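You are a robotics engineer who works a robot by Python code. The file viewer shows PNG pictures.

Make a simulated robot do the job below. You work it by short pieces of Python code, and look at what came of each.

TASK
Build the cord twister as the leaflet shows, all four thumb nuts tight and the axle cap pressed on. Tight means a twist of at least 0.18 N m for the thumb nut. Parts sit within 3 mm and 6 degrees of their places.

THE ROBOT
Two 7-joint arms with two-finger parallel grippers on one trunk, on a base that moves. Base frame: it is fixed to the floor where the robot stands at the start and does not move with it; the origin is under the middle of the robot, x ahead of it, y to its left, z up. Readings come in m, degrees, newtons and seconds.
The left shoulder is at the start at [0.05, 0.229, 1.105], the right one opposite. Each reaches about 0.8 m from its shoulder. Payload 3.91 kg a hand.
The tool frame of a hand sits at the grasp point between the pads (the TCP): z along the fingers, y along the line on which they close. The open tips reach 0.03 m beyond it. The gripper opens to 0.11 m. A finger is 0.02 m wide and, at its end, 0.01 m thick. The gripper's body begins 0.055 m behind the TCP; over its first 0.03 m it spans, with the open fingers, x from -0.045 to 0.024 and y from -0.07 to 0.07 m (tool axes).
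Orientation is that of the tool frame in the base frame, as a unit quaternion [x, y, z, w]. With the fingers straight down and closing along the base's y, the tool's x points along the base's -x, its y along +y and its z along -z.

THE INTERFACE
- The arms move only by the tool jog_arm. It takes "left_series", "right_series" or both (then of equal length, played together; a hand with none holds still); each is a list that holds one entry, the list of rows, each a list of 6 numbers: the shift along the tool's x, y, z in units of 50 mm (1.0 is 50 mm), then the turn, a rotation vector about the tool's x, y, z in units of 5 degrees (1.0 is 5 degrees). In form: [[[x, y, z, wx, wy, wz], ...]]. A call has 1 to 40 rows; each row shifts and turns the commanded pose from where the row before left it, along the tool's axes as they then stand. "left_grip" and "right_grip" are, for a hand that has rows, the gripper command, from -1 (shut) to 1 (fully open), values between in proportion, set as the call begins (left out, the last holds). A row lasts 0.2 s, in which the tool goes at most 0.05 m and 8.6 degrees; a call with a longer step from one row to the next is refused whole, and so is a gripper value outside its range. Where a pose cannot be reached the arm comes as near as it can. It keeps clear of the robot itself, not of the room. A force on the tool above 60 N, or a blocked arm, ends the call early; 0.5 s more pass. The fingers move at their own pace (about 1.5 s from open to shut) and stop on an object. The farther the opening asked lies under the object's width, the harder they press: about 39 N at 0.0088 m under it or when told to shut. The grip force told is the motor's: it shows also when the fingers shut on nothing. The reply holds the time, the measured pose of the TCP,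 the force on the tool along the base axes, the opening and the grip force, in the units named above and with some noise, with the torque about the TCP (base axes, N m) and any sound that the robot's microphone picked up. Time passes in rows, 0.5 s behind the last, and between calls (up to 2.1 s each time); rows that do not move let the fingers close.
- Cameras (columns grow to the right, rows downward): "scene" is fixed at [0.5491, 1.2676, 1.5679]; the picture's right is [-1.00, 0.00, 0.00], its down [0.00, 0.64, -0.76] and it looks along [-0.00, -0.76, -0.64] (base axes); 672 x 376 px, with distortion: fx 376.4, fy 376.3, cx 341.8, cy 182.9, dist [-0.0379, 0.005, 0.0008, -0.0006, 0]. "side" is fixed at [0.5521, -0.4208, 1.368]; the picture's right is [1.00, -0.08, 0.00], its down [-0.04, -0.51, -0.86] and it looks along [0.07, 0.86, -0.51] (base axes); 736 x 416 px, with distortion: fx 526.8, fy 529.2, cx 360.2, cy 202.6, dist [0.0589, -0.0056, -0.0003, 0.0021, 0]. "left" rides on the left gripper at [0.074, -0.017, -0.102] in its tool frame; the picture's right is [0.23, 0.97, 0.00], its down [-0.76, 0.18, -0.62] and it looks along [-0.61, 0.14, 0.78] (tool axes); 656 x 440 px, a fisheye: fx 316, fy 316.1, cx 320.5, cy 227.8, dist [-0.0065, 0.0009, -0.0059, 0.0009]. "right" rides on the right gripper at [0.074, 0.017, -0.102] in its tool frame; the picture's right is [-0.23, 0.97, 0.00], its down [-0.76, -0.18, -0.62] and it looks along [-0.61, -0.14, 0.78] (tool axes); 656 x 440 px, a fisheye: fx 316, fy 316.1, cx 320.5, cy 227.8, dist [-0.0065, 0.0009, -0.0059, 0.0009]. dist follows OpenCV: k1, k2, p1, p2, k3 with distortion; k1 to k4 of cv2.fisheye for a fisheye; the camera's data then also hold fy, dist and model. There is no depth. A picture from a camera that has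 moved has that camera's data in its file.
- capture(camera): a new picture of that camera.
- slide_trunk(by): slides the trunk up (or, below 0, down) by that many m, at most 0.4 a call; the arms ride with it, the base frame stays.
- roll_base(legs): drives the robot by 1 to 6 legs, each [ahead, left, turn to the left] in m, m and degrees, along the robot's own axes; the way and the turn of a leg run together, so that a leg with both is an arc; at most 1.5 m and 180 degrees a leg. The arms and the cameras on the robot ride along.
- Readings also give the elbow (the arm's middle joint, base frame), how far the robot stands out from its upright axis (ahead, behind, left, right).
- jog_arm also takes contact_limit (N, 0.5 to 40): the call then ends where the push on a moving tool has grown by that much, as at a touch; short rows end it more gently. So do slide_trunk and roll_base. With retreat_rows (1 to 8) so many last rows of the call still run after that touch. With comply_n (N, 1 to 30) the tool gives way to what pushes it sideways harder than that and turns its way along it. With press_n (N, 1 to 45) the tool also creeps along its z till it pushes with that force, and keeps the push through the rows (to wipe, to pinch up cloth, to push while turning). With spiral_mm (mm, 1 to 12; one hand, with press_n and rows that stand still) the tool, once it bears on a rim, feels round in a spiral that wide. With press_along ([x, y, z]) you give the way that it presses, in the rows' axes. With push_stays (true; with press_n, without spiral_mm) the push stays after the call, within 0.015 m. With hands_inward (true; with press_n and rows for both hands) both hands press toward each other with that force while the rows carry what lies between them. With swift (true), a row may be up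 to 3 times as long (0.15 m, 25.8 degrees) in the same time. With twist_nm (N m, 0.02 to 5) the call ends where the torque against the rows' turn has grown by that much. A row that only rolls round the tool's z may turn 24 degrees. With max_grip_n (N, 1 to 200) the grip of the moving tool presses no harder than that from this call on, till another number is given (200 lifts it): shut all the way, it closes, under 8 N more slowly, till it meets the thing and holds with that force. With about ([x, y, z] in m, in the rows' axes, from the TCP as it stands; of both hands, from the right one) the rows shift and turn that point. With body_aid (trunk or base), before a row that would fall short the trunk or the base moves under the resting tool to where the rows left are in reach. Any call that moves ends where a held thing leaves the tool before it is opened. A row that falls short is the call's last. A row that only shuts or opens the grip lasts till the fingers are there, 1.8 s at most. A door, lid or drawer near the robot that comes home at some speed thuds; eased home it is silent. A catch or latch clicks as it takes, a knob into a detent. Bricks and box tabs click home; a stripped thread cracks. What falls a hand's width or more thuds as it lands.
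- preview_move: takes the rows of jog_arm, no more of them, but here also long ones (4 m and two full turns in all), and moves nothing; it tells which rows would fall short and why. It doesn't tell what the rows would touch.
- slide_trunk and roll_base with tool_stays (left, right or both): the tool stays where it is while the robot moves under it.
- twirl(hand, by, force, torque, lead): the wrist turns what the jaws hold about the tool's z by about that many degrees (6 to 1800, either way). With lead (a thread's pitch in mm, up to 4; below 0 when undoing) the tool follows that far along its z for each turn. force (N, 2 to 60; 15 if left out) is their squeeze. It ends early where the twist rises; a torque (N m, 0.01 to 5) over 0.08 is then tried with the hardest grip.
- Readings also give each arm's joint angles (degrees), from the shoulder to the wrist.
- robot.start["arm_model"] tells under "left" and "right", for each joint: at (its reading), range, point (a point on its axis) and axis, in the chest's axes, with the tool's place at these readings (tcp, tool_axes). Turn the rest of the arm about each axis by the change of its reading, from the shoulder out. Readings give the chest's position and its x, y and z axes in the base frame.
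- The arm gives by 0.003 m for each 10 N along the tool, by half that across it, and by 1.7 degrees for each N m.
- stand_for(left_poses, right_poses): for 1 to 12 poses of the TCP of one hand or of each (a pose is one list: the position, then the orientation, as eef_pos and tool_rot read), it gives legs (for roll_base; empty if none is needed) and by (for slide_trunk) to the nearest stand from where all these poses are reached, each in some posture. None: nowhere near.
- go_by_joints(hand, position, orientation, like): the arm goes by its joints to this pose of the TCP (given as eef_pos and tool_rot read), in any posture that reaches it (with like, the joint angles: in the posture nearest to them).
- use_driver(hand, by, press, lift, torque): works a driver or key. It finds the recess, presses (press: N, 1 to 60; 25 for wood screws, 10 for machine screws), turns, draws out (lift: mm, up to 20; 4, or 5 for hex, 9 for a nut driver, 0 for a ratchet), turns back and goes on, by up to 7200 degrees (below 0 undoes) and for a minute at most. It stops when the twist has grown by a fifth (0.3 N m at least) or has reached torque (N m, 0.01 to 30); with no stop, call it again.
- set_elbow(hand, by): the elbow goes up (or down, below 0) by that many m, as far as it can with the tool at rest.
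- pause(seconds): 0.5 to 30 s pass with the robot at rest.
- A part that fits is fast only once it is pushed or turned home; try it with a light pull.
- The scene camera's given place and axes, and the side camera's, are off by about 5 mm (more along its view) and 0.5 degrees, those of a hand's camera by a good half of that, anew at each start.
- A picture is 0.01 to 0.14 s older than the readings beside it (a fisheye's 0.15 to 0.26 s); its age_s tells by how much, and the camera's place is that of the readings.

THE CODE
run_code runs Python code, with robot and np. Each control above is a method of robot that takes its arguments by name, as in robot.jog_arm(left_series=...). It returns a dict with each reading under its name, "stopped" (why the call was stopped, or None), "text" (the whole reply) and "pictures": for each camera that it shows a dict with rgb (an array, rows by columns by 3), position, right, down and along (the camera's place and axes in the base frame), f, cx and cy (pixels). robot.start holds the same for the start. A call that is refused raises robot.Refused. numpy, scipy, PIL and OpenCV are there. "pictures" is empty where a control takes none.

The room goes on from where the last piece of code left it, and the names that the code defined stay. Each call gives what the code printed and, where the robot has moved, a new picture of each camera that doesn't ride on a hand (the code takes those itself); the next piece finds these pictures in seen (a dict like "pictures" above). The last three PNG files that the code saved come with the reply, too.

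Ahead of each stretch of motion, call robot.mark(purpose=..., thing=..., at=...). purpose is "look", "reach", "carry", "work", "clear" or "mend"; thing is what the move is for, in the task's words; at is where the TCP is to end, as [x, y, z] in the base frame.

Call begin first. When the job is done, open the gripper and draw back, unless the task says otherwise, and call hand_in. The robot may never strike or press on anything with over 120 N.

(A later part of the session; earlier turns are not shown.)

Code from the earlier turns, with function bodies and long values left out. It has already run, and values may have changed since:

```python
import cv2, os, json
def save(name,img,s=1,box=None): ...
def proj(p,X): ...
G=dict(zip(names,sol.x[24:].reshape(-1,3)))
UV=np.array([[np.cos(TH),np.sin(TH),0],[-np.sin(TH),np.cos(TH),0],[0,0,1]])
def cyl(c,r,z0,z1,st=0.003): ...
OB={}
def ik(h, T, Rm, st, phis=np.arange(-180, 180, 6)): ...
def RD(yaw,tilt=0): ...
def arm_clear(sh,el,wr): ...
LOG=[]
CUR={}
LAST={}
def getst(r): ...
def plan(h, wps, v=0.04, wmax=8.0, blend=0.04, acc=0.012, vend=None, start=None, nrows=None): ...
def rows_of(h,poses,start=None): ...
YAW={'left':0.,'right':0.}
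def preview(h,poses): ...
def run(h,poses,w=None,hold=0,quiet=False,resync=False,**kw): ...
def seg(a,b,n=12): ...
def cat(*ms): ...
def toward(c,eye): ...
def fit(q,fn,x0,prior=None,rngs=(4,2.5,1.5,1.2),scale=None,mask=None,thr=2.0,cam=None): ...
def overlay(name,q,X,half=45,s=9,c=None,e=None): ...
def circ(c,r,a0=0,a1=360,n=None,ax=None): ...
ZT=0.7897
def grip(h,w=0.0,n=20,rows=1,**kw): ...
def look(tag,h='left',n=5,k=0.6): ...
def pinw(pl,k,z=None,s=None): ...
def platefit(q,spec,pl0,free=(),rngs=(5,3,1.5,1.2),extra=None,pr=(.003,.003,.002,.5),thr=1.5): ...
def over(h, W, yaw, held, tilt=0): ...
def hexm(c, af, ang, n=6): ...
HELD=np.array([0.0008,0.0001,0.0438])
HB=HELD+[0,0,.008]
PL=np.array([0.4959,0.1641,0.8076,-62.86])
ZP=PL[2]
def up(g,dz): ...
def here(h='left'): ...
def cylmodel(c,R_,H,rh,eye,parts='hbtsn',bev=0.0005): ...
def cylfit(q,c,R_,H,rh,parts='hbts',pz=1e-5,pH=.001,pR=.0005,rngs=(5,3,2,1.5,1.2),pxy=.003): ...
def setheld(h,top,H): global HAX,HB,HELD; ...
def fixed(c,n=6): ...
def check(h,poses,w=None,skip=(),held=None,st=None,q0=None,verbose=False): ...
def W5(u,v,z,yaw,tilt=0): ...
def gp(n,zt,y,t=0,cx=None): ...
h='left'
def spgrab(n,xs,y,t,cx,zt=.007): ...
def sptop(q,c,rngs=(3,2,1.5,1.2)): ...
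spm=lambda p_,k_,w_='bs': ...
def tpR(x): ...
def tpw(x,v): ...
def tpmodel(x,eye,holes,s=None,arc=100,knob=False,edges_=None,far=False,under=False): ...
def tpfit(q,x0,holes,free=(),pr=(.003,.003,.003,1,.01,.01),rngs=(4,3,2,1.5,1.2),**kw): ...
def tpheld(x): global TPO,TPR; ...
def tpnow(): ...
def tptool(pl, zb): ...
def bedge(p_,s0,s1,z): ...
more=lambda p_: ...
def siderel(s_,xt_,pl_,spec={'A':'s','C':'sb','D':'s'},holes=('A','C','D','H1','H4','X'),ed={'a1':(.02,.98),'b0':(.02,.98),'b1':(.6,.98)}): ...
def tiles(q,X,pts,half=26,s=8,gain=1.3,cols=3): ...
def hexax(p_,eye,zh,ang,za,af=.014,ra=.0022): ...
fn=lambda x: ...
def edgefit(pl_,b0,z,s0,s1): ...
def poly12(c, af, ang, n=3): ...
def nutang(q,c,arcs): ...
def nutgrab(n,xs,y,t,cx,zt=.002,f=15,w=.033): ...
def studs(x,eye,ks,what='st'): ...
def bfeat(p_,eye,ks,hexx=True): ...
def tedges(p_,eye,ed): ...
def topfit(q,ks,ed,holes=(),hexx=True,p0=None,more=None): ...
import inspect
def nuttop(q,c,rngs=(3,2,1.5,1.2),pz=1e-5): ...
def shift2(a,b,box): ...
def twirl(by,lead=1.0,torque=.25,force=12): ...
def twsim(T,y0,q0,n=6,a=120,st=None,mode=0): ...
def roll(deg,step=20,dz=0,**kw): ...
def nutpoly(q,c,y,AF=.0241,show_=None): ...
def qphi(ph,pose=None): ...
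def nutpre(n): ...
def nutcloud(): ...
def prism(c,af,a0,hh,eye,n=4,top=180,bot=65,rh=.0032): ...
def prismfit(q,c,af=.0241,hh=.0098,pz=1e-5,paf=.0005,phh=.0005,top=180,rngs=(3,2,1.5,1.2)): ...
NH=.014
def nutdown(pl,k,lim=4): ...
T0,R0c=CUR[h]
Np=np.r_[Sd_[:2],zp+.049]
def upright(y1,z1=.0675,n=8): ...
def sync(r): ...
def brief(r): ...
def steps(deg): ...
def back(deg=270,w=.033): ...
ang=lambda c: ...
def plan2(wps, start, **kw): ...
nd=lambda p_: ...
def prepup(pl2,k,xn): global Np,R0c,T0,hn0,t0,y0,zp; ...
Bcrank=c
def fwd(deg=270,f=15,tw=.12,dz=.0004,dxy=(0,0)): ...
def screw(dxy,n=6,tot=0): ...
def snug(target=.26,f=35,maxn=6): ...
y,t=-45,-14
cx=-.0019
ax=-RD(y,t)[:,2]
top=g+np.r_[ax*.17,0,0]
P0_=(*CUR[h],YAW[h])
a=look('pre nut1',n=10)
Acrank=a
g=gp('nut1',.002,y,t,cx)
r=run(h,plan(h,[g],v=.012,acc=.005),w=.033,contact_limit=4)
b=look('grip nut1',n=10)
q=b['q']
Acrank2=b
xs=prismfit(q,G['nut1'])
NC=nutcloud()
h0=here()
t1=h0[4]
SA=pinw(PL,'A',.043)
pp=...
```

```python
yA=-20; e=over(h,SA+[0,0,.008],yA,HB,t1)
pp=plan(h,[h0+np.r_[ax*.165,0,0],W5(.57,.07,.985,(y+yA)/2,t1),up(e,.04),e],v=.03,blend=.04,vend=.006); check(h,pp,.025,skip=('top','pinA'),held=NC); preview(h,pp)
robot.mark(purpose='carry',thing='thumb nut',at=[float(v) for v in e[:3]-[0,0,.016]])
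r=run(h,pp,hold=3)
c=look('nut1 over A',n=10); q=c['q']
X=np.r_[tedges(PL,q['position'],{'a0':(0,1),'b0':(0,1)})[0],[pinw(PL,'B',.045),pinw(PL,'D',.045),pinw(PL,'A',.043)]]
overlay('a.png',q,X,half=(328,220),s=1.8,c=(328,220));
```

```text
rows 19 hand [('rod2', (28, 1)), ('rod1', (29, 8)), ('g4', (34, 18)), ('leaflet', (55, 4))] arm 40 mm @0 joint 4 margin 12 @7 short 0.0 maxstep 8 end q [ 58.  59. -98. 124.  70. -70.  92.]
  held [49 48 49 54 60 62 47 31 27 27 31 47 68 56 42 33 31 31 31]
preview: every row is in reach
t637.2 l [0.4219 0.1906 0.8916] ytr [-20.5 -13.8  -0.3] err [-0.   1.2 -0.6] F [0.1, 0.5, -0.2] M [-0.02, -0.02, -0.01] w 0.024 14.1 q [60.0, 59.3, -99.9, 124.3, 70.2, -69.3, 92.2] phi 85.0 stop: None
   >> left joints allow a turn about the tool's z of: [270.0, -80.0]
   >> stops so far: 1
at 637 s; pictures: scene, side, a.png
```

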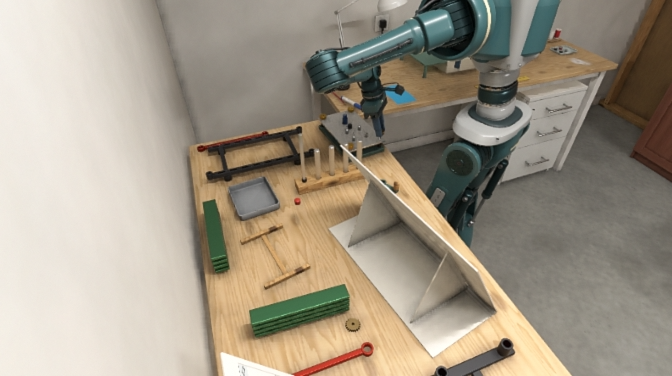

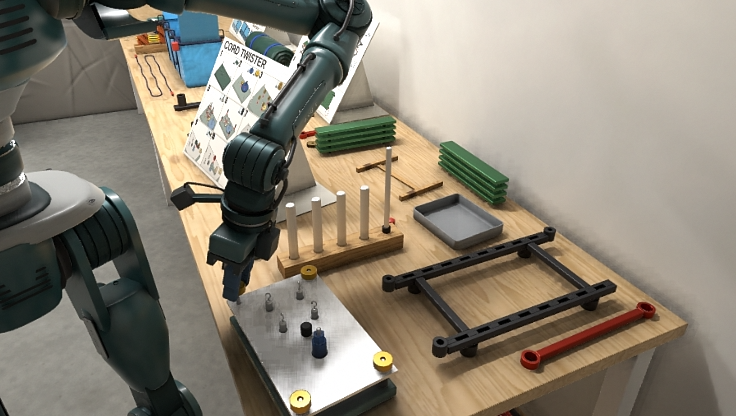

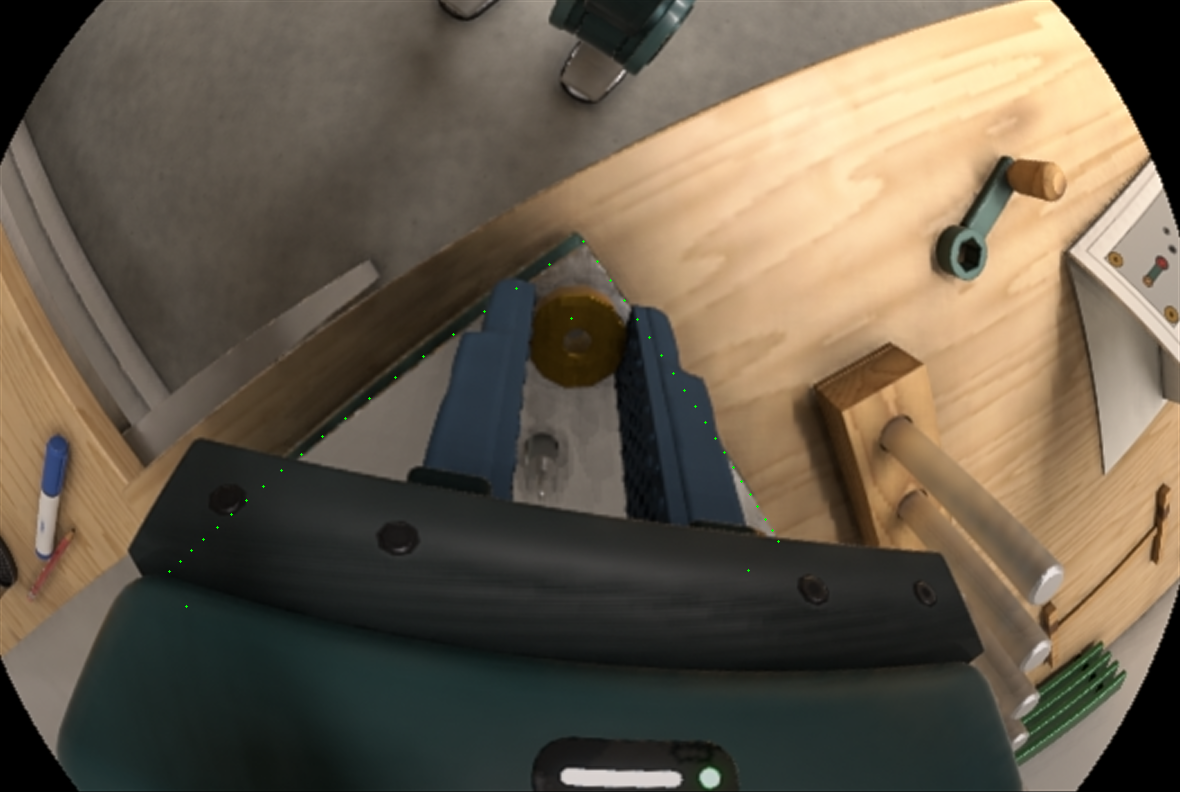

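```python
Acrank3=c
hk=min(['H1','H2','H3','H4'],key=lambda k_:np.linalg.norm(pinw(PL,k_,0)-pinw(PL,'A',0))); print(hk)
def fitA(q,p0=None,e1={'b0':(.19,.56),'a0':(.02,.16)},e2={'b0':(.008,.07),'a0':(.72,.94)}):
    eye=q['position']; ex=lambda p_:cat(tedges(p_,eye,e1),tedges(p_,eye,e2),tpmodel(np.r_[p_[:2],p_[2]+.031,p_[3],0,0],eye,[hk],arc=55))
    p_=platefit(q,{},np.array([.4962,.164,.8072,-63.05]) if p0 is None else p0,rngs=(4,3,2,1.5,1.2),extra=ex,pr=(.003,.003,.0005,.4),thr=1.2); fitA.X=ex(p_)[0]; return p_
pl=fitA(q); xn=prismfit(q,CUR[h][0]+CUR[h][1]@HELD); print('stud-nut',(pinw(pl,'A',.043)-xn[:3])*1000)
X=np.r_[prismfit.X,fitA.X,circ(pinw(pl,'A',.043),.0024,n=16)[0]]
t_=overlay(None,q,X,half=(95,80),s=7,c=(320,200)); save('a.png',np.clip(t_*1.4,0,255).astype(np.uint8))
```

```text
H1
plate [0.4966 0.1645 0.8067] -62.8 {} sd [0.06 0.04 0.2 ] 0.03 rms 0.16 93
prism [0.4172 0.1914 0.8718] [24.6   9.7   3.31] a0 25.0 rms 0.325
stud-nut [  0.4013   0.0126 -22.0912]
at 637 s; pictures: a.png
```

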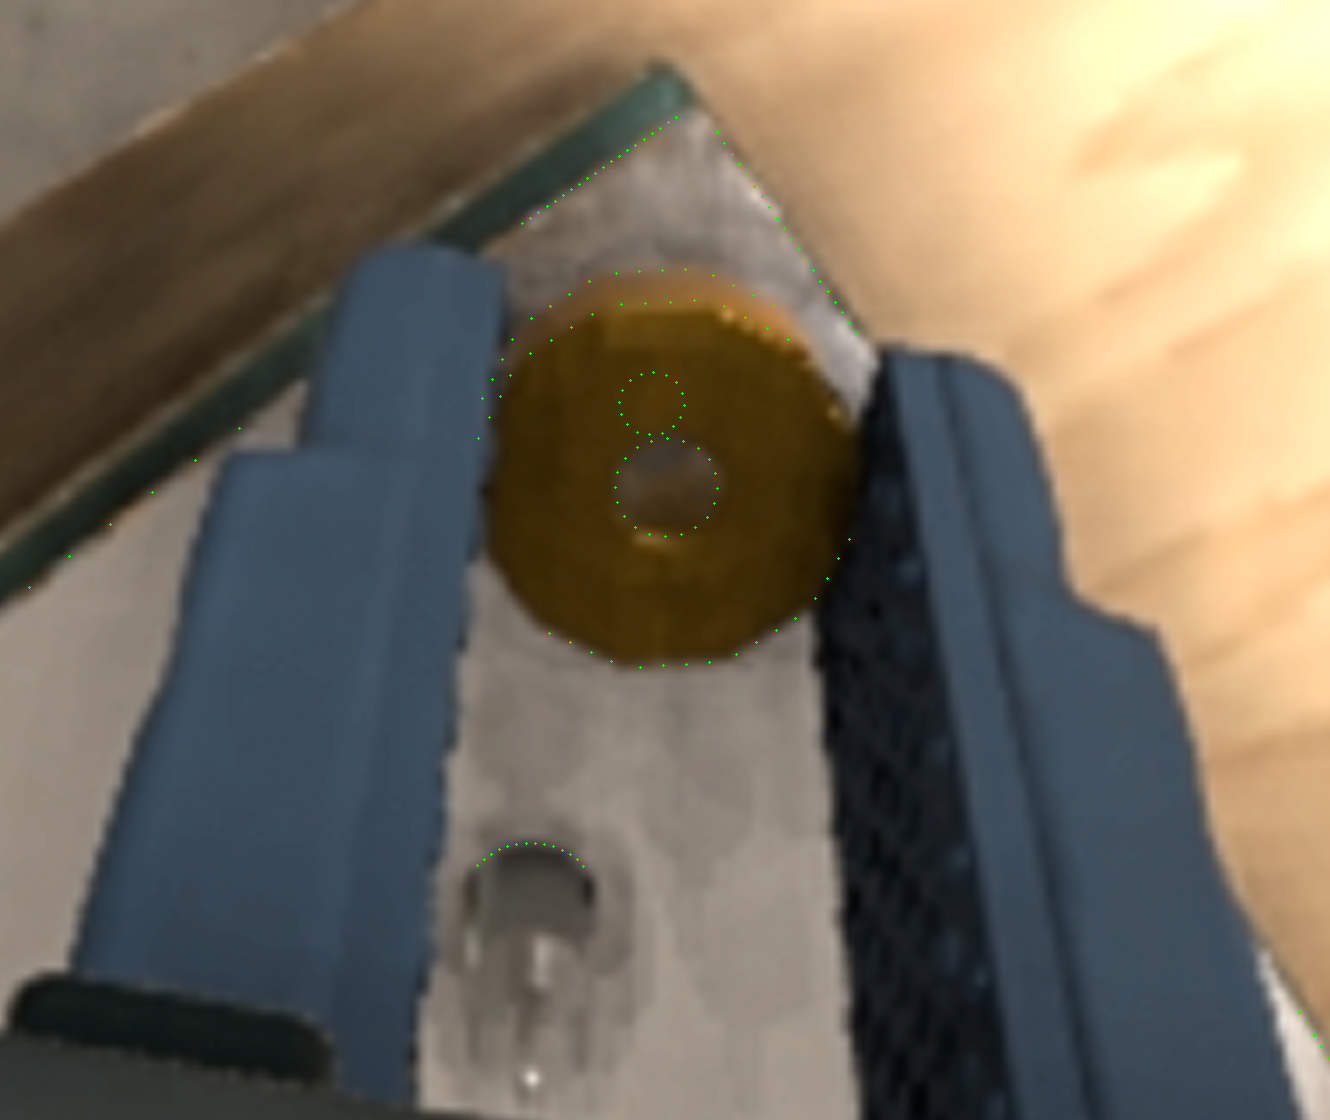

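```python
setheld(h,xn,NH); left=nutdown(pl,'A')
c=look('nut1 on A',n=10); q=c['q']
pl2=fitA(q,pl); xn=prismfit(q,CUR[h][0]+CUR[h][1]@HELD); print('stud-nut',(pinw(pl2,'A',.043)-xn[:3])*1000)
t_=overlay(None,q,np.r_[prismfit.X,fitA.X],half=(95,80),s=6,c=(320,200)); save('a.png',np.clip(t_*1.4,0,255).astype(np.uint8))
if left<39:
    prepup(pl2,'A',xn)
    for y1 in (10,20):
        pp=upright(y1,n=8); q1=check(h,pp,.033,skip=('top','pinA'))
        ps=[(pp[-1][0]-[0,0,.003],RD(y1-d),y1-d) for d in np.arange(10,271,10)]
        check(h,ps,.033,skip=('top','pinA'),q0=q1)
```

```text
offset [ 0.4   0.01 -8.09]
t639.5 l [0.4212 0.1895 0.8765] ytr [-20.3 -14.   -0.2] err [-1.1 -0.3  4.2] F [1.1, -0.4, -0.3] M [-0.05, -0.06, -0.02] w 0.024 12.9 q [58.2, 58.2, -100.3, 122.0, 68.8, -67.8, 92.0] phi 86.0 stop: stopped in row 8 (left hand): the force on the tool changed by as much as was asked; the commanded pose now lies on the row's line, as far along as the tool got
   >> left joints allow a turn about the tool's z of: [270.0, -80.0]
   >> stops so far: 1
   >> stopped in row 8 (left hand): the force on the tool changed by as much as was asked; the commanded pose now lies on the row's line, as far along as the tool got
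bottom at 36.2
plate [0.4966 0.1643 0.8065] -62.89 {} sd [0.07 0.05 0.19] 0.04 rms 0.19 85
prism [0.4171 0.1909 0.8569] [24.69 10.01  3.24] a0 27.5 rms 0.295
stud-nut [ 0.5508  0.3099 -7.3765]
[0.4173 0.1911 0.8557] [-0.5854  0.1737 21.2173]
rows 8 hand [('g4', (26, 7))] arm 81 mm @7 joint 4 margin 15 @7 short 0.0 maxstep 7 end q [ 52.  57. -99. 129.  47. -74. 136.]
rows 27 hand [('g4', (8, 9))] arm 84 mm @0 joint 3 margin 2 @22 short 0.0 maxstep 10 end q [  90.   41. -145.  129.   49.  -51. -111.]
rows 8 hand [('g4', (21, 7))] arm 77 mm @7 joint 4 margin 15 @7 short 0.0 maxstep 8 end q [ 51.  57. -97. 129.  47. -74. 145.]
rows 27 hand [('g4', (8, 10))] arm 81 mm @0 joint 3 margin 2 @23 short 0.0 maxstep 10 end q [  90.   41. -145.  129.   49.  -51. -101.]
at 640 s; pictures: scene, side, a.png
```

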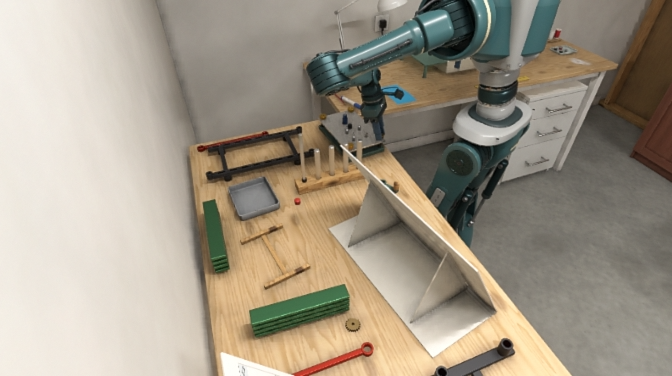

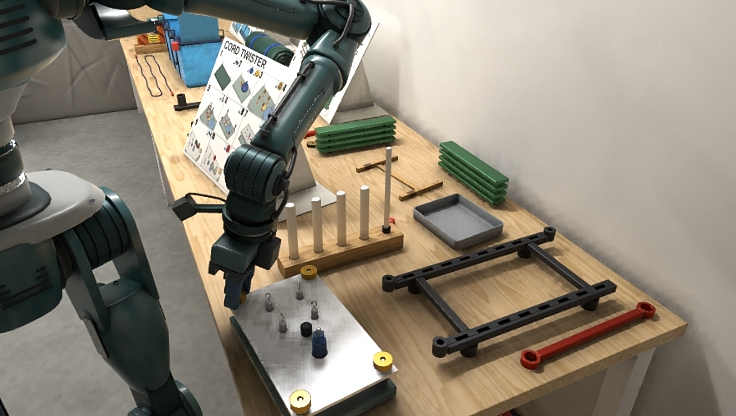

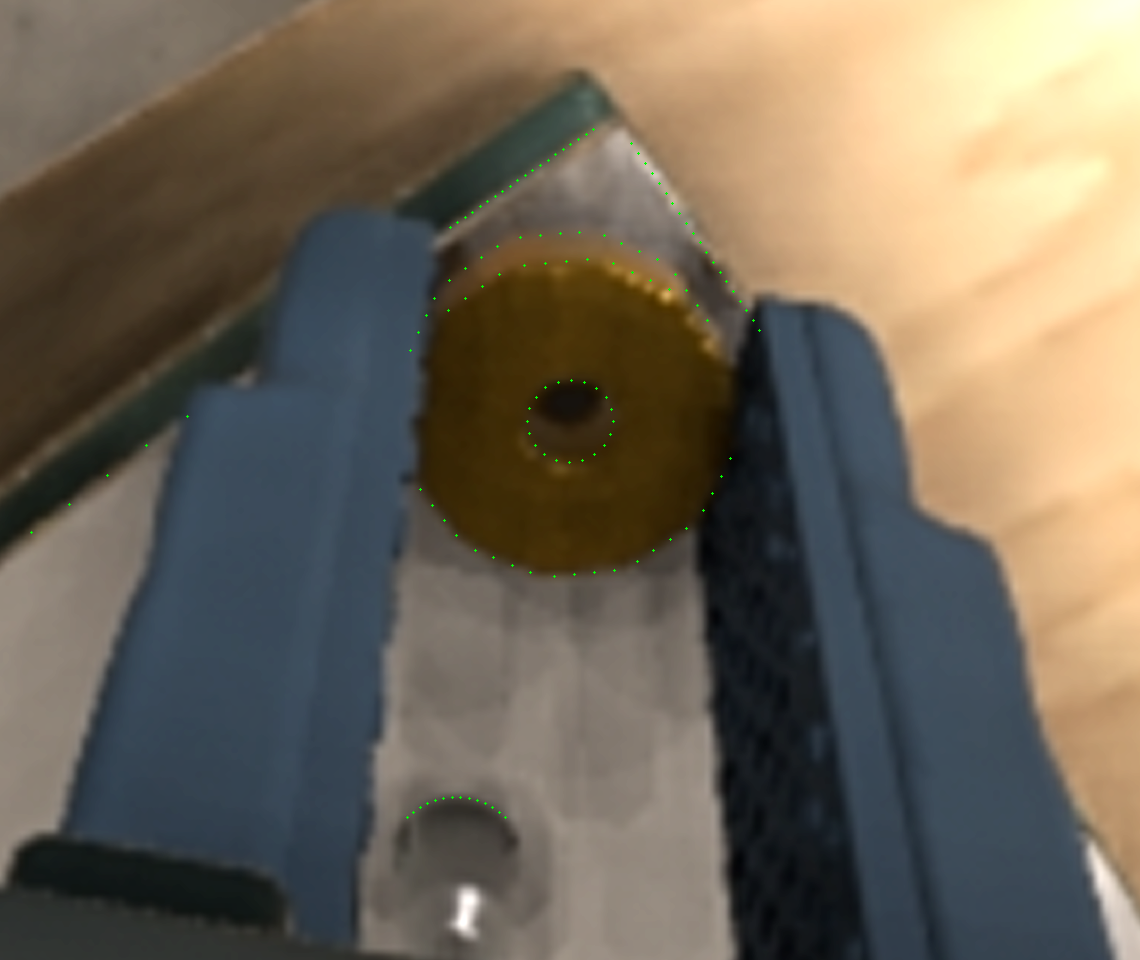

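```python
Np[2]=xn[2]-.0005; zp=Np[2]-.0492; hn0=R0c.T@(Np-T0)
pp=upright(8,n=6); P0_=(*CUR[h],YAW[h]); print(np.degrees(np.linalg.norm(np.array(rows_of(h,pp))[:,3:],axis=1)*np.radians(5)).round(1))
robot.mark(purpose='work',thing='thumb nut',at=[float(v) for v in pp[-1][0]])
r=run(h,[P0_]*2+pp,w=.033,hold=2)
c=look('nut1 upright',n=10); q=c['q']; Acrank4=c
T_,R_=CUR[h]; xn=prismfit(q,Np); nt=R_.T@(xn[:3]-T_); print('nut in tool',nt*1000)
overlay('a.png',q,prismfit.X,half=(60,55),s=7)
print(robot.preview_move(left_series=[[[0,0,0,0,0,s/5] for s in steps(270)]]))
```

```text
[3.8 5.5 6.4 6.4 5.5 3.8]
t641.9 l [0.4185 0.192  0.8736] ytr [8.1 0.  0.1] err [ 1.2  0.9 -1.3] F [0.8, -0.4, 0.0] M [-0.03, 0.0, -0.01] w 0.0329 0.0 q [51.4, 57.9, -98.2, 129.5, 46.6, -73.8, 133.2] phi 91.0 stop: None
   >> left joints allow a turn about the tool's z of: [330.0, -40.0]
   >> stops so far: 1
prism [0.4167 0.1908 0.8564] [24.86 10.37  3.24] a0 27.5 rms 0.227
nut in tool [ 1.3997 -0.5687 17.849 ]
{'stopped': None, 'text': 'every row is in reach', 'every row is in reach': '', 'pictures': {}}
at 642 s; pictures: scene, side, a.png
```

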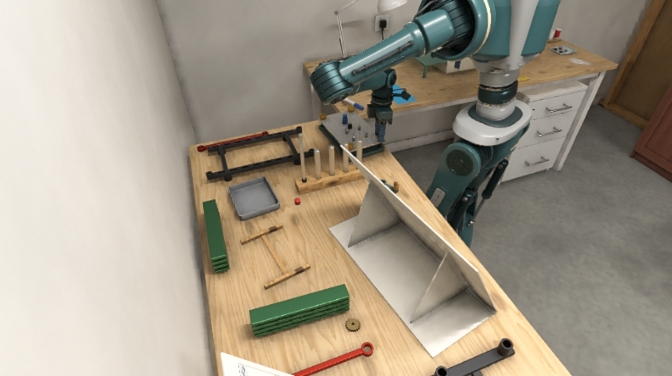

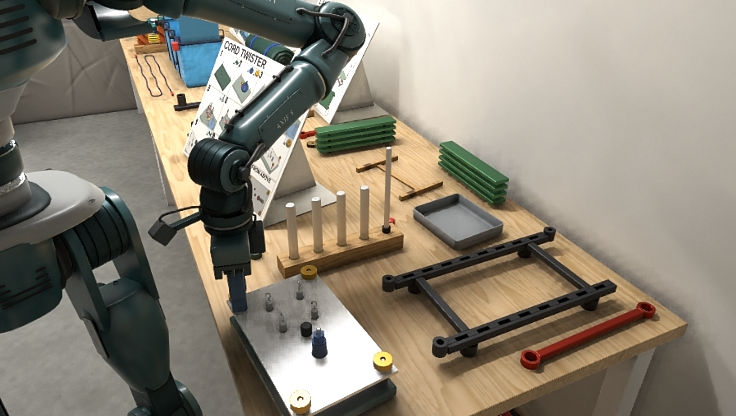

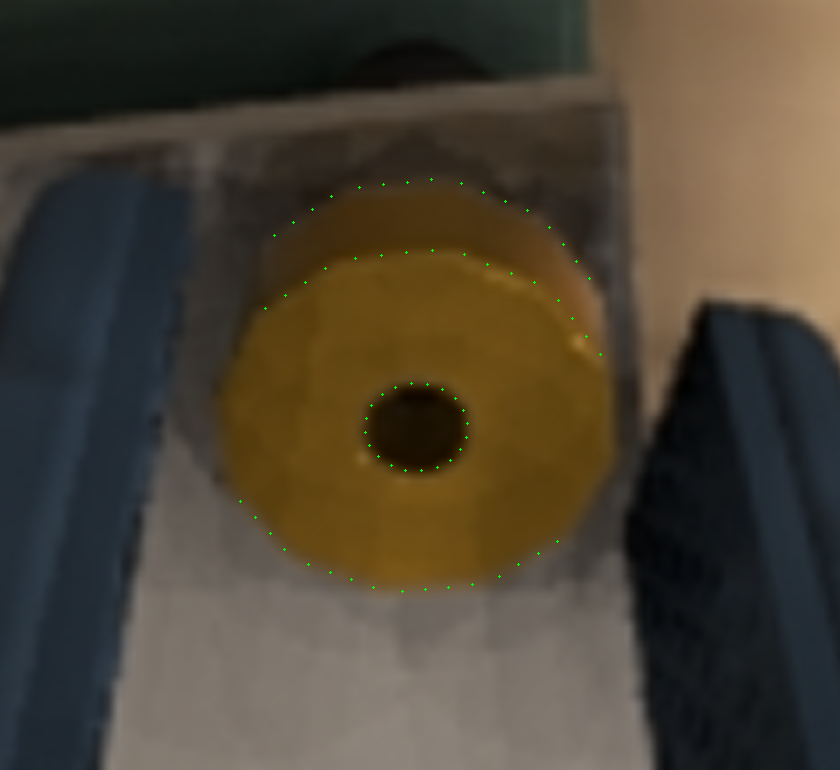

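```python
sdA=fixed('side',8)
r,tot=screw((.0013,-.0005),n=2); print(r['left_joint angles'],LOG[-2]['left_joint angles'],LOG[-3]['left_joint angles'])
sd=fixed('side',8)
for nm,bx in {'C':(370,348,398,376),'D':(286,388,316,414)}.items(): print(nm,shift2(sdA,sd,bx))
```

```text
t645.5 [0.416, 0.1934, 0.8727] yaw -262.0 F [-2.2, 1.2, 0.9] M [0.04, 0.0, -0.01] w 0.0243 14.2 q7 -125.7 elb z 1.2124 None []
total 270
t649.1 [0.4171, 0.1922, 0.8748] yaw 8.4 F [-0.7, 0.3, -0.3] M [0.0, -0.04, 0.01] w 0.033 0.0 q7 125.8 elb z 1.1212 None []
t653.3 [0.4175, 0.1911, 0.8729] yaw -262.1 F [-1.7, 1.1, 0.5] M [-0.03, 0.0, 0.03] w 0.024 13.9 q7 -126.5 elb z 1.2118 None []
total 541
[74.7, 52.0, -124.5, 129.3, 49.9, -63.2, -126.5] [31.4, 56.7, -75.8, 129.4, 43.4, -82.5, 125.8] [75.2, 51.8, -125.6, 129.3, 49.5, -62.5, -125.7]
C (array([-0.02,  0.09], dtype=float32), 0.935)
D (array([-0.02, -0.02], dtype=float32), 0.999)
at 653 s; pictures: scene, side
```

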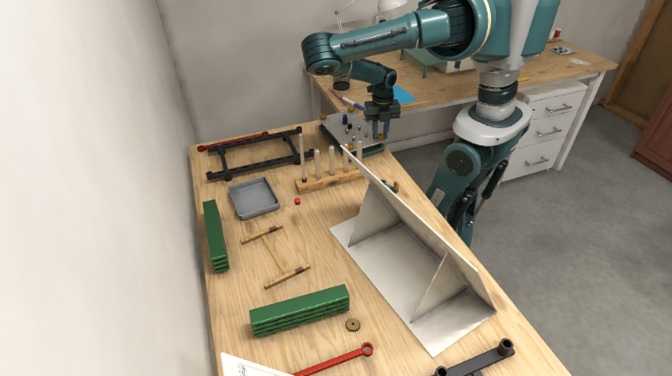

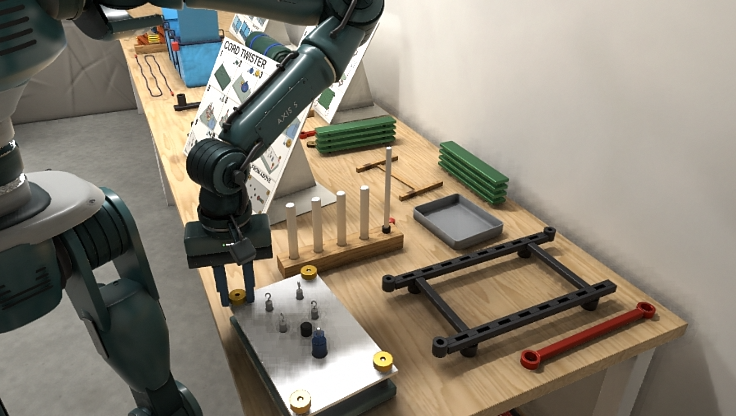

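```python
k=ik(h,CUR[h][0],RD(8),getst(LAST),np.arange(80,141,5.))
for i,ph in enumerate(k['phi']): print(round(ph),k['el'][i].round(3),round(arm_clear(k['sh'],k['el'][i],k['wr'])[0]*1000))
print(LOG[-2]['left_elbow'])
```

```text
80 [0.589 0.401 1.194] 128
85 [0.581 0.416 1.178] 105
90 [0.572 0.429 1.162] 83
95 [0.561 0.442 1.145] 61
100 [0.549 0.453 1.129] 41
105 [0.535 0.463 1.113] 25
110 [0.519 0.472 1.098] 14
115 [0.503 0.479 1.083] 9
120 [0.486 0.484 1.069] 9
125 [0.467 0.488 1.055] 14
130 [0.448 0.49  1.042] 21
135 [0.428 0.49  1.03 ] 30
140 [0.407 0.488 1.019] 40
[0.5401, 0.4561, 1.1212]
at 653 s; pictures: none, as the robot has not moved
```

```python
for i in range(4):
    back(250); y_=YAW[h]; r=fwd(250); tot+=y_-YAW[h]; print('total',round(tot))
    if r['stopped'] or np.linalg.norm(r['left_contact_force'])>6 or LOG[-2]['left_elbow'][2]<1.112: break
if r['stopped'] and tot>1400:
    c=look('nut1 down',n=8); x0=ang(c); m=snug()
c=look('nut1 snug',n=8); x1=ang(c); overlay('a.png',c['q'],prismfit.X,half=(60,55),s=7,c=(320,185));
sd=fixed('side',8)
for nm,bx in {'C':(370,348,398,376),'D':(286,388,316,414)}.items(): print(nm,shift2(sdA,sd,bx))
```

```text
t656.7 [0.4185, 0.1914, 0.8745] yaw -11.9 F [-0.8, 0.1, -0.4] M [0.01, 0.03, -0.02] w 0.0331 0.1 q7 106.9 elb z 1.1291 None []
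t660.8 [0.4165, 0.1916, 0.8721] yaw -261.8 F [-0.1, 1.6, 1.0] M [-0.01, 0.03, 0.03] w 0.0246 12.8 q7 -125.3 elb z 1.2122 None []
total 790
t664.3 [0.416, 0.1913, 0.8737] yaw -11.7 F [-0.7, 1.1, 0.2] M [0.02, -0.01, -0.03] w 0.0328 0.1 q7 107.3 elb z 1.1283 None []
t668.3 [0.4169, 0.1919, 0.8728] yaw -262.0 F [-2.5, -0.4, 0.0] M [0.04, 0.03, 0.04] w 0.0236 13.6 q7 -125.8 elb z 1.212 None []
total 1041
t671.8 [0.4156, 0.1905, 0.8734] yaw -11.7 F [0.4, 0.4, 0.0] M [-0.01, -0.03, -0.01] w 0.0332 0.0 q7 107.2 elb z 1.1247 None []
t675.9 [0.4161, 0.1922, 0.8726] yaw -261.7 F [-0.9, -0.6, -0.1] M [0.02, 0.02, 0.03] w 0.0247 14.6 q7 -125.6 elb z 1.2104 None []
total 1291
t679.4 [0.4174, 0.1901, 0.8728] yaw -11.6 F [0.9, 0.4, -0.3] M [-0.03, -0.02, 0.01] w 0.033 0.1 q7 107.1 elb z 1.1246 None []
t682.9 [0.4178, 0.1912, 0.8714] yaw -178.1 F [3.3, 0.7, 0.4] M [-0.01, 0.03, -0.12] w 0.0231 14.9 q7 -49.2 elb z 1.1742 stopped in row 13 (left hand): the torque grew by the amount asked; the commanded pose is now the measured one []
total 1457
prism [0.4155 0.1911 0.8526] [24.74 10.58  3.23] a0 7.5 rms 0.308
t683.8 [0.4176, 0.1912, 0.8714] yaw -180.1 F [2.8, -0.1, -0.1] M [-0.04, 0.01, 0.28] w 0.0228 29.8 q7 -50.9 elb z 1.1777 None []
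prism [0.4155 0.1912 0.8526] [24.74 10.45  3.23] a0 7.5 rms 0.292
C (array([0.02, 0.06], dtype=float32), 0.988)
D (array([ 0.01, -0.01], dtype=float32), 0.999)
at 684 s; pictures: scene, side, a.png
```

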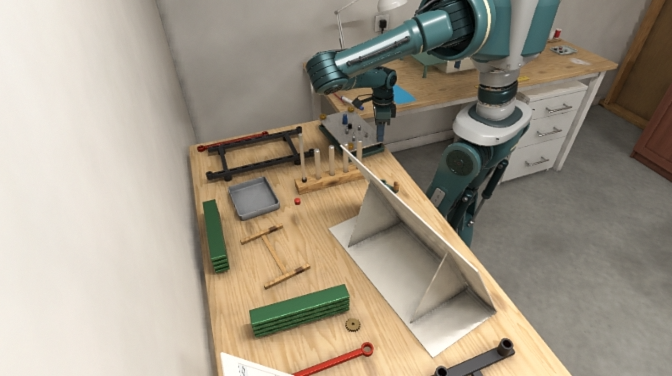

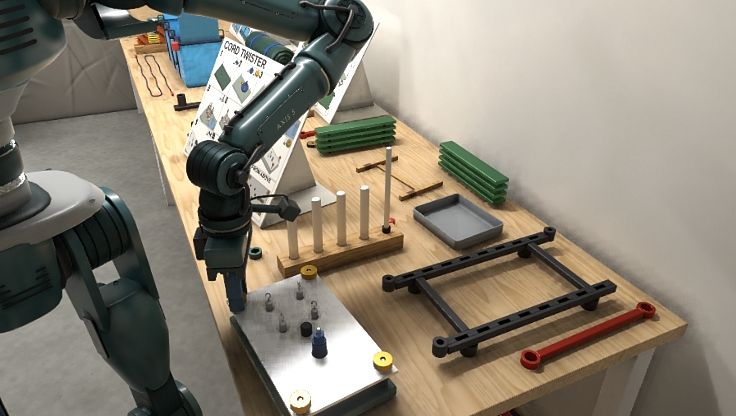

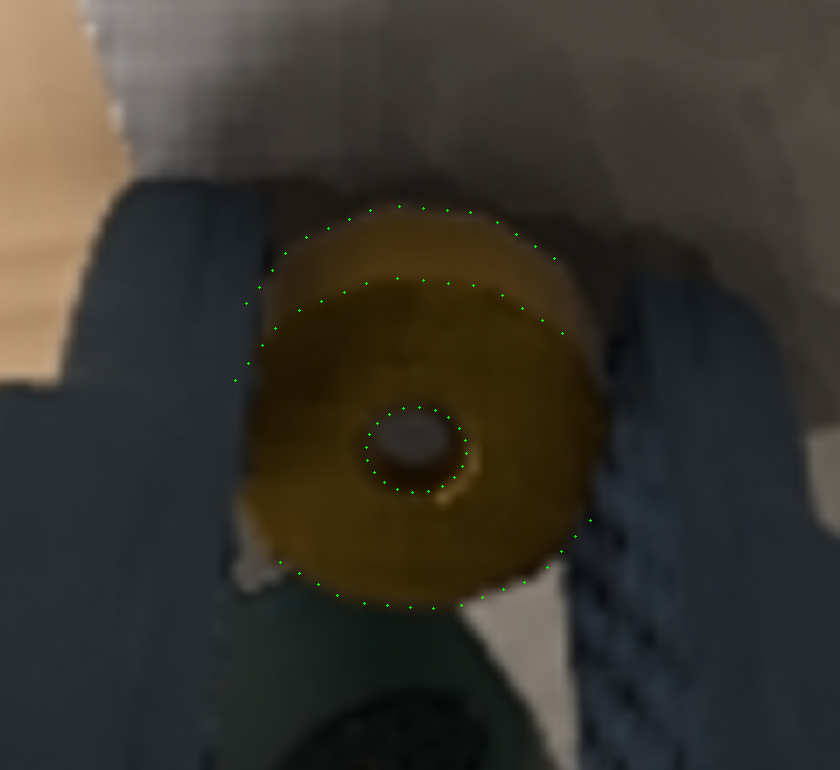

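```python
OB['nutA']=cyl(pinw(PL,'A',0)[:2],.0125,ZP+.031,ZP+.045)
cm=np.r_[.402,.389,ZT+.015]; tl=[]
for p in (Acrank,Acrank2,Acrank3,Bcrank):
    q_=p['q']; d=np.linalg.norm(q_['position']-cm); hf=.05/d*316; tl.append(cv2.resize(overlay(None,q_,np.array([cm]),half=hf,s=8),(600,600),interpolation=cv2.INTER_AREA))
save('a.png',np.vstack([np.hstack(tl[:2]),np.hstack(tl[2:])]))
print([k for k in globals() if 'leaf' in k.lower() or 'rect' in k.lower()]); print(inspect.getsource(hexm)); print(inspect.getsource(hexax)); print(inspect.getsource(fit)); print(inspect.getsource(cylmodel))
```

```text
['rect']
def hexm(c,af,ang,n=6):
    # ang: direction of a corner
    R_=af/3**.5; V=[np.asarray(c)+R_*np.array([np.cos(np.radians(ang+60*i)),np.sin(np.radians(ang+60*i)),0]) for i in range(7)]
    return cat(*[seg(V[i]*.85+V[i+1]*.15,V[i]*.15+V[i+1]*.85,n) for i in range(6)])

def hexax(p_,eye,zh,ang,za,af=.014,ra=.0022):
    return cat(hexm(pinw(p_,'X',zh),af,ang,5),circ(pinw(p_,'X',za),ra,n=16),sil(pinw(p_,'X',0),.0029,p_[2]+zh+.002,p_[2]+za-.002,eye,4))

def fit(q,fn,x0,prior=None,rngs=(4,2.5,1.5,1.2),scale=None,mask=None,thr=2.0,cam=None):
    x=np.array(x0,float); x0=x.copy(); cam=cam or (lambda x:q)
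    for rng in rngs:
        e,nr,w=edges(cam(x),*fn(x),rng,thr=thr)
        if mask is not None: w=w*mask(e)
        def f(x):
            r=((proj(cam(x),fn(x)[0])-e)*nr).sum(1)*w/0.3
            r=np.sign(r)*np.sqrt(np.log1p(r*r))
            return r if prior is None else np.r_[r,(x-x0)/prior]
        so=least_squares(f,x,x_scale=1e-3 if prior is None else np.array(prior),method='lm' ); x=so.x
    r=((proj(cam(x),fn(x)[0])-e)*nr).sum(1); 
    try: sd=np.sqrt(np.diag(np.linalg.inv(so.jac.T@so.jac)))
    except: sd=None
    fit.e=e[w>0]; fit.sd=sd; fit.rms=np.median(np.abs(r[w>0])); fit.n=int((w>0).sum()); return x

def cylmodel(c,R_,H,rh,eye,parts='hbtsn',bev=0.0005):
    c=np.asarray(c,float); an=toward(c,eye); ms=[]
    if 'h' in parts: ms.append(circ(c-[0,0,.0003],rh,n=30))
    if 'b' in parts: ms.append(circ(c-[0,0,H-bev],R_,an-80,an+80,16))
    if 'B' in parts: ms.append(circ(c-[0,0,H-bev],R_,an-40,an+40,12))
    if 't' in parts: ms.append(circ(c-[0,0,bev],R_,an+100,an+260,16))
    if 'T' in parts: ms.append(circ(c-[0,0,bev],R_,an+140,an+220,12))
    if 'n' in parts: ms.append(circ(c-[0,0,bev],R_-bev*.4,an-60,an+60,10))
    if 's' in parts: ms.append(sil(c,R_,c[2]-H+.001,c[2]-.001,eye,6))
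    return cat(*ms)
at 684 s; pictures: a.png
```

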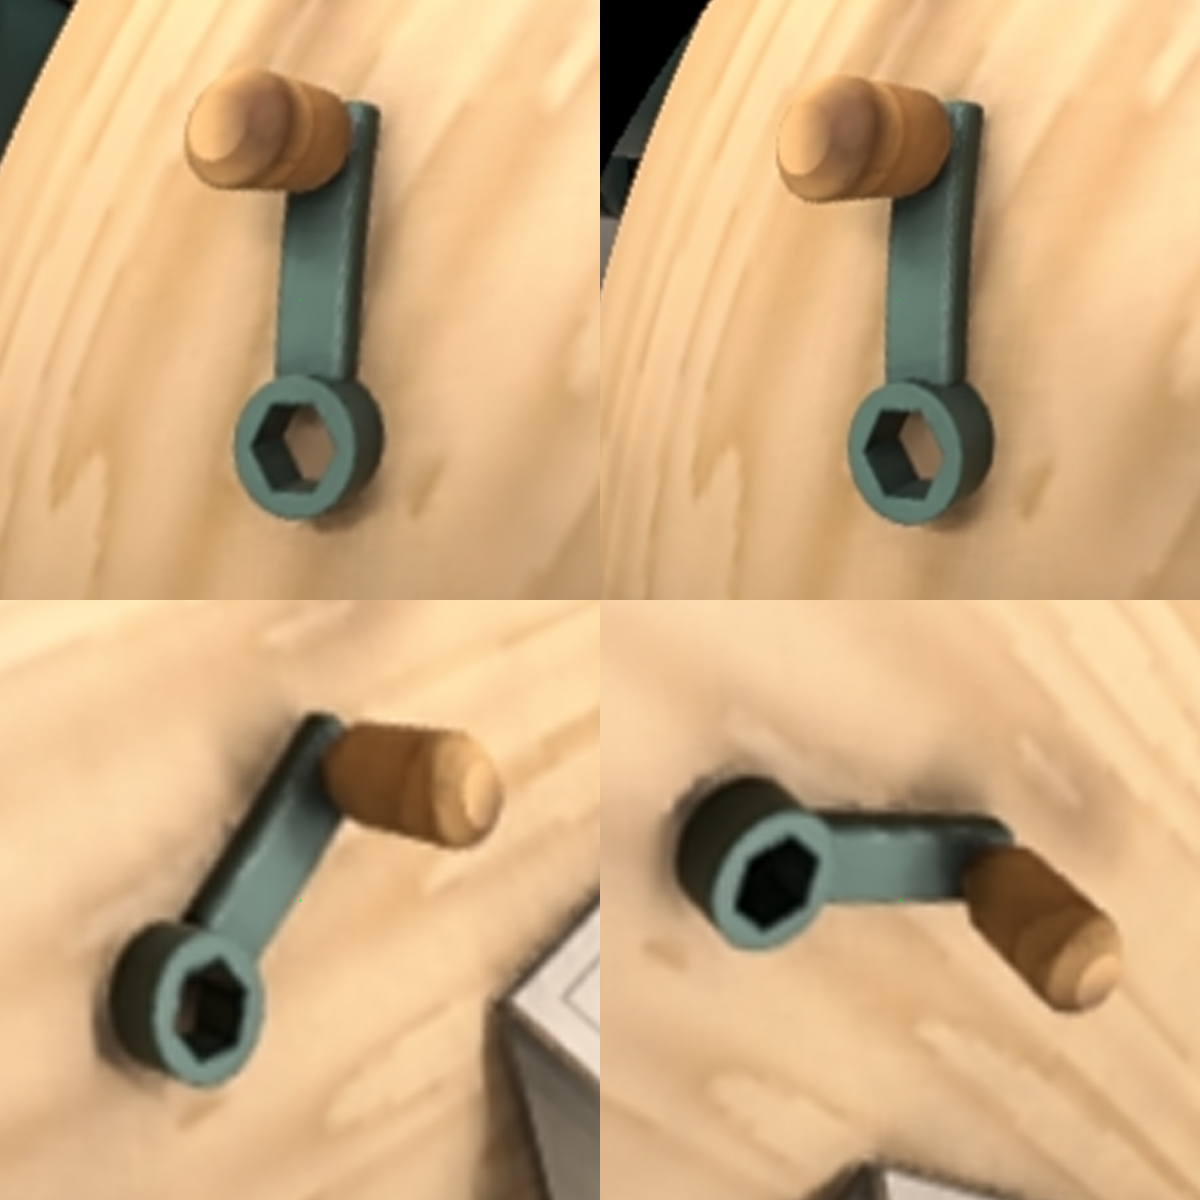

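```python
def crankmodel(x,eye,parts='hrbak'):
    # x: cx,cy,ztop,armdir,R,AF,H,armw,armz
    c=np.array(x[:3]); an=toward(c,eye); ad=x[3]; ms=[]
    def arc(cc,R_,a0,a1,n,skip=35):
        P,Tg=circ(cc,R_,a0,a1,n); aa=np.linspace(a0,a1,n) ; return P,Tg
    if 'h' in parts: ms.append(hexm(c-[0,0,.0001],x[5],ad+30,6))
    if 'r' in parts: ms.append(circ(c-[0,0,.0003],x[4],n=40))
    if 'b' in parts: ms.append(circ(c-[0,0,x[6]-.0003],x[4],an-45,an+45,12))
    if 'a' in parts:
        d=np.array([np.cos(np.radians(ad)),np.sin(np.radians(ad)),0]); nr=np.array([-d[1],d[0],0]); s=np.sign((eye-c)@nr)
        far=c-nr*s*x[7]/2-[0,0,x[8]]; ms.append(seg(far+d*.016,far+d*.036,10))
    return cat(*ms)
views=[Acrank['q'],Acrank2['q'],Acrank3['q'],Bcrank['q']]
x=np.array([.42,.3721,ZT+.012,138,.012,.015,.012,.012,.005]); pr=np.array([.003,.003,.002,4,.001,.001,.002,.003,.003]); x0_=x.copy()
per=[]
for q_ in views:
    fn=lambda v:crankmodel(np.r_[v[:2],ZT+.012,v[2:5],x[6:]],q_['position'],'hr')
    v=fit(q_,fn,[.42,.3721,138,.012,.015],prior=[.003,.003,4,.001,.001],rngs=(4,3,2,1.5,1.2),thr=1.2); print(v*[1,1,1,1000,1000],round(fit.rms,2)); per.append(v)
tl=[]
for q_,v in zip(views,per):
    xx=np.r_[v[:2],ZT+.012,v[2:5],x[6:]]; d=np.linalg.norm(q_['position']-cm); hf=.03/d*316
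    tl.append(cv2.resize(overlay(None,q_,crankmodel(xx,q_['position'])[0],half=hf,s=600/2/hf,c=proj(q_,[np.r_[.414,.378,ZT+.008]])[0]),(600,600)))
save('a.png',np.vstack([np.hstack(tl[:2]),np.hstack(tl[2:])]))
```

```text
[  0.4187   0.3714 138.9474  11.9096  14.6792] 0.12
[  0.4199   0.3709 138.7727  11.9538  14.6971] 0.14
[  0.4196   0.3728 138.1087  11.9588  14.5964] 0.12
[  0.4196   0.3722 138.5469  11.8193  14.3837] 0.1
at 684 s; pictures: a.png
```

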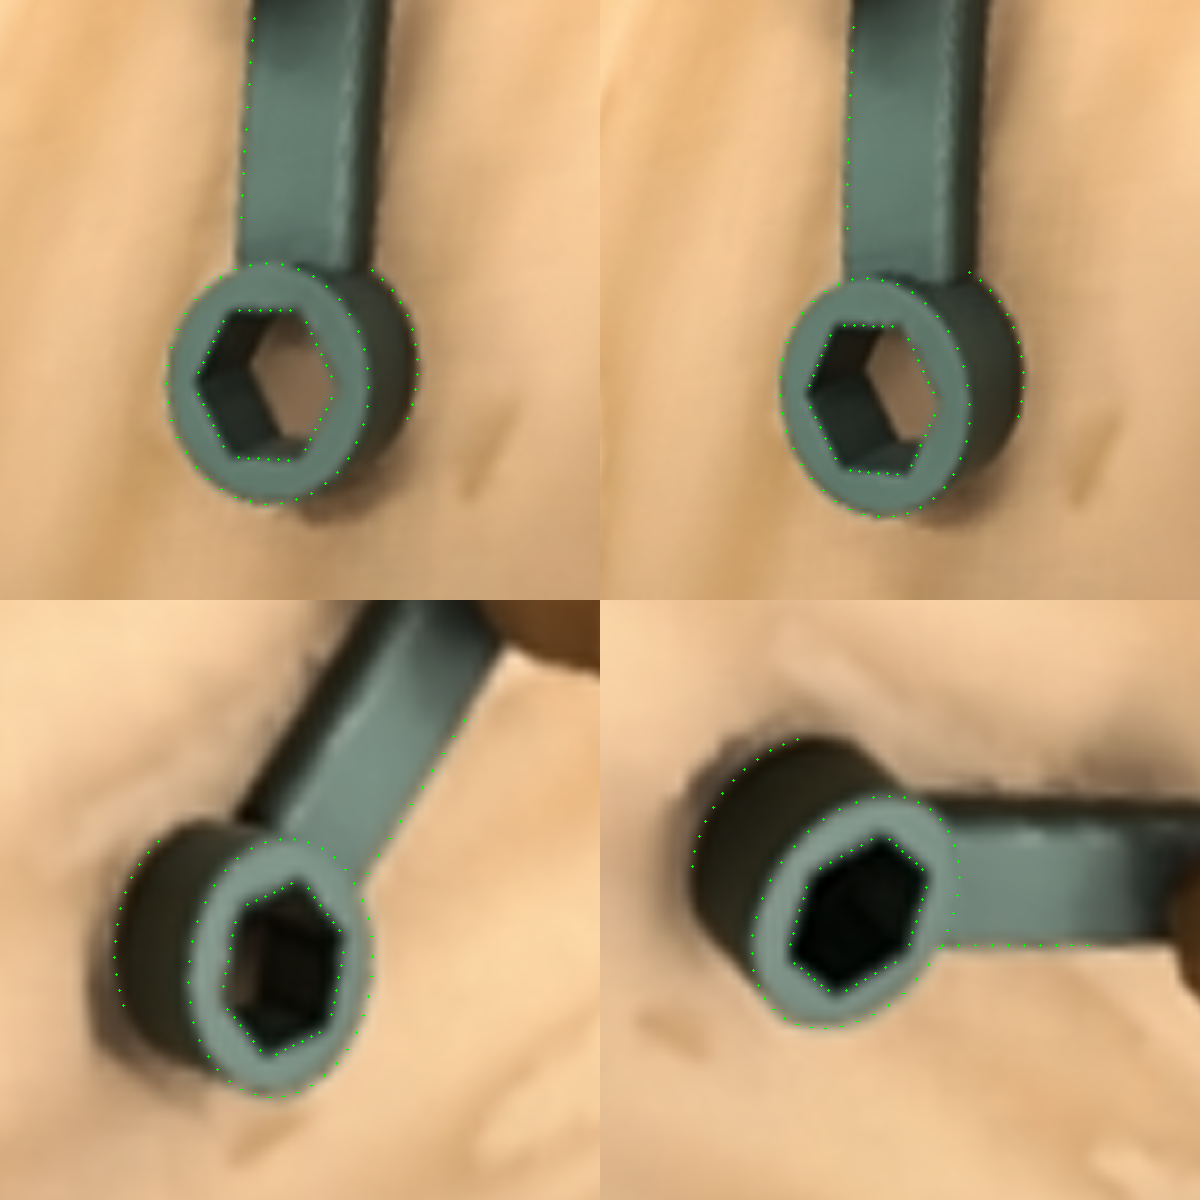

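```python
G['crank']=np.r_[.4195,.3718,ZT+.012]; AD=138.6
def crankcloud(c,ad):
    d=np.array([np.cos(np.radians(ad)),np.sin(np.radians(ad)),0]); nr=np.array([-d[1],d[0],0]); c=np.array(c)
    arm=np.array([c+d*a_+nr*b_+[0,0,z_] for a_ in np.arange(.012,.058,.003) for b_ in (-.006,0,.006) for z_ in (-.012,-.005)])
    return cyl(c[:2],.012,c[2]-.012,c[2]),np.vstack([arm,cyl((c+d*.05)[:2],.009,c[2]-.005,c[2]+.030)])
OB['crank'],OB['carm']=crankcloud(G['crank'],AD)
h0=here(); SX=pinw(PL,'X',.0642); print(h0)
for y,t,yX in [(-221.4,0,-59.7),(-221.4,-8,-59.7),(-221.4,-14,-59.7),(-221.4,-20,-59.7),(-41.4,0,-239.7),(-41.4,-10,-239.7)]:
    g=gp('crank',.002,y,t,np.sign(t)*min(abs(t)/30,1)*.004)
    pp=plan(h,[up(h0,.04),W5(.475,.11,.92,(y+h0[3])/2,t/2),up(g,.07),g],v=.03,blend=.03); print((y,t),end=' '); q1=check(h,pp,.034,skip=('crank','top','nutA','pinA'))
    hb=RD(y,t).T@(np.r_[G['crank'][:2],ZT]-g[:3]); e=over(h,SX+[0,0,.012],yX,hb,t)
    p2=plan2([up(g,.09),W5(.49,.08,.94,y+(yX-y)*.3,t),up(e,.03),e],pp[-1],v=.03,blend=.03); print('      ',end=' '); check(h,p2,.025,skip=('crank','carm','top'),q0=q1)
```

```text
[   0.4171    0.1911    0.8714 -180.1125    0.0308]
(-221.4, 0) rows 12 hand [('rod1', (-8, 11)), ('g4', (30, 0)), ('carm', (37, 8))] arm 65 mm @11 joint 3 margin 2 @10 short 26.9 maxstep 26 end q [  67.   79. -145.  130.   18.  -46.  -90.]
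       rows 26 hand [('rod1', (-1, 0)), ('pinX', (10, 25)), ('g4', (59, 10))] arm 70 mm @0 joint 4 margin 2 @3 short 25.1 maxstep 13 end q [  89.   45. -122.  105.   80.  -59.   50.]
(-221.4, -8) rows 12 hand [('rod1', (5, 11)), ('carm', (23, 9)), ('g4', (30, 0))] arm 72 mm @11 joint 3 margin 2 @8 short 32.6 maxstep 22 end q [  62.   80. -145.  131.   -1.  -48.  -77.]
       rows 26 hand [('pinX', (11, 25)), ('rod1', (12, 0)), ('g4', (41, 13)), ('g1', (45, 17))] arm 76 mm @0 joint 3 margin 2 @3 short 42.3 maxstep 13 end q [  89.   41. -120.   99.   90.  -65.   43.]
(-221.4, -14) rows 12 hand [('carm', (11, 11)), ('g4', (30, 0)), ('rod1', (50, 6))] arm 70 mm @11 joint 3 margin 2 @10 short 41.2 maxstep 19 end q [  57.   80. -145.  131.  -14.  -51.  -68.]
       rows 26 hand [('pinX', (11, 25)), ('rod1', (23, 0)), ('g4', (41, 13)), ('g1', (44, 19))] arm 75 mm @0 joint 3 margin 2 @8 short 49.1 maxstep 12 end q [  88.   38. -120.   93.   96.  -70.   38.]
(-221.4, -20) rows 12 hand [('carm', (11, 11)), ('g4', (30, 0)), ('rod1', (49, 6))] arm 67 mm @11 joint 3 margin 2 @9 short 42.9 maxstep 21 end q [  52.   78. -145.  131.  -26.  -56.  -60.]
       rows 26 hand [('pinX', (12, 25)), ('rod1', (36, 0)), ('g4', (41, 13)), ('g1', (43, 19))] arm 72 mm @0 joint 3 margin 2 @1 short 55.8 maxstep 12 end q [  86.   35. -118.   87.  101.  -76.   34.]
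(-41.4, 0) rows 22 hand [('carm', (11, 21)), ('g4', (30, 2)), ('rod1', (34, 18))] arm 65 mm @21 joint 3 margin 2 @18 short 21.8 maxstep 18 end q [  67.   79. -145.  130.   18.  -46.   90.]
       rows 30 hand [('pinX', (10, 29)), ('rod1', (30, 6)), ('g4', (54, 12))] arm 71 mm @0 joint 3 margin 2 @19 short 32.9 maxstep 10 end q [ 103.   35. -142.  105.   89.  -45. -128.]
(-41.4, -10) rows 22 hand [('rod1', (9, 21)), ('g4', (29, 2))] arm 43 mm @21 joint 3 margin 2 @16 short 15.5 maxstep 18 end q [  73.   76. -145.  127.   41.  -46.   76.]
       rows 30 hand [('rod1', (10, 0)), ('pinX', (11, 29)), ('g4', (41, 16)), ('g1', (46, 23))] arm 50 mm @0 joint 3 margin 2 @27 short 9.3 maxstep 10 end q [ 104.   38. -145.  113.   68.  -39. -111.]
at 684 s; pictures: none, as the robot has not moved
```

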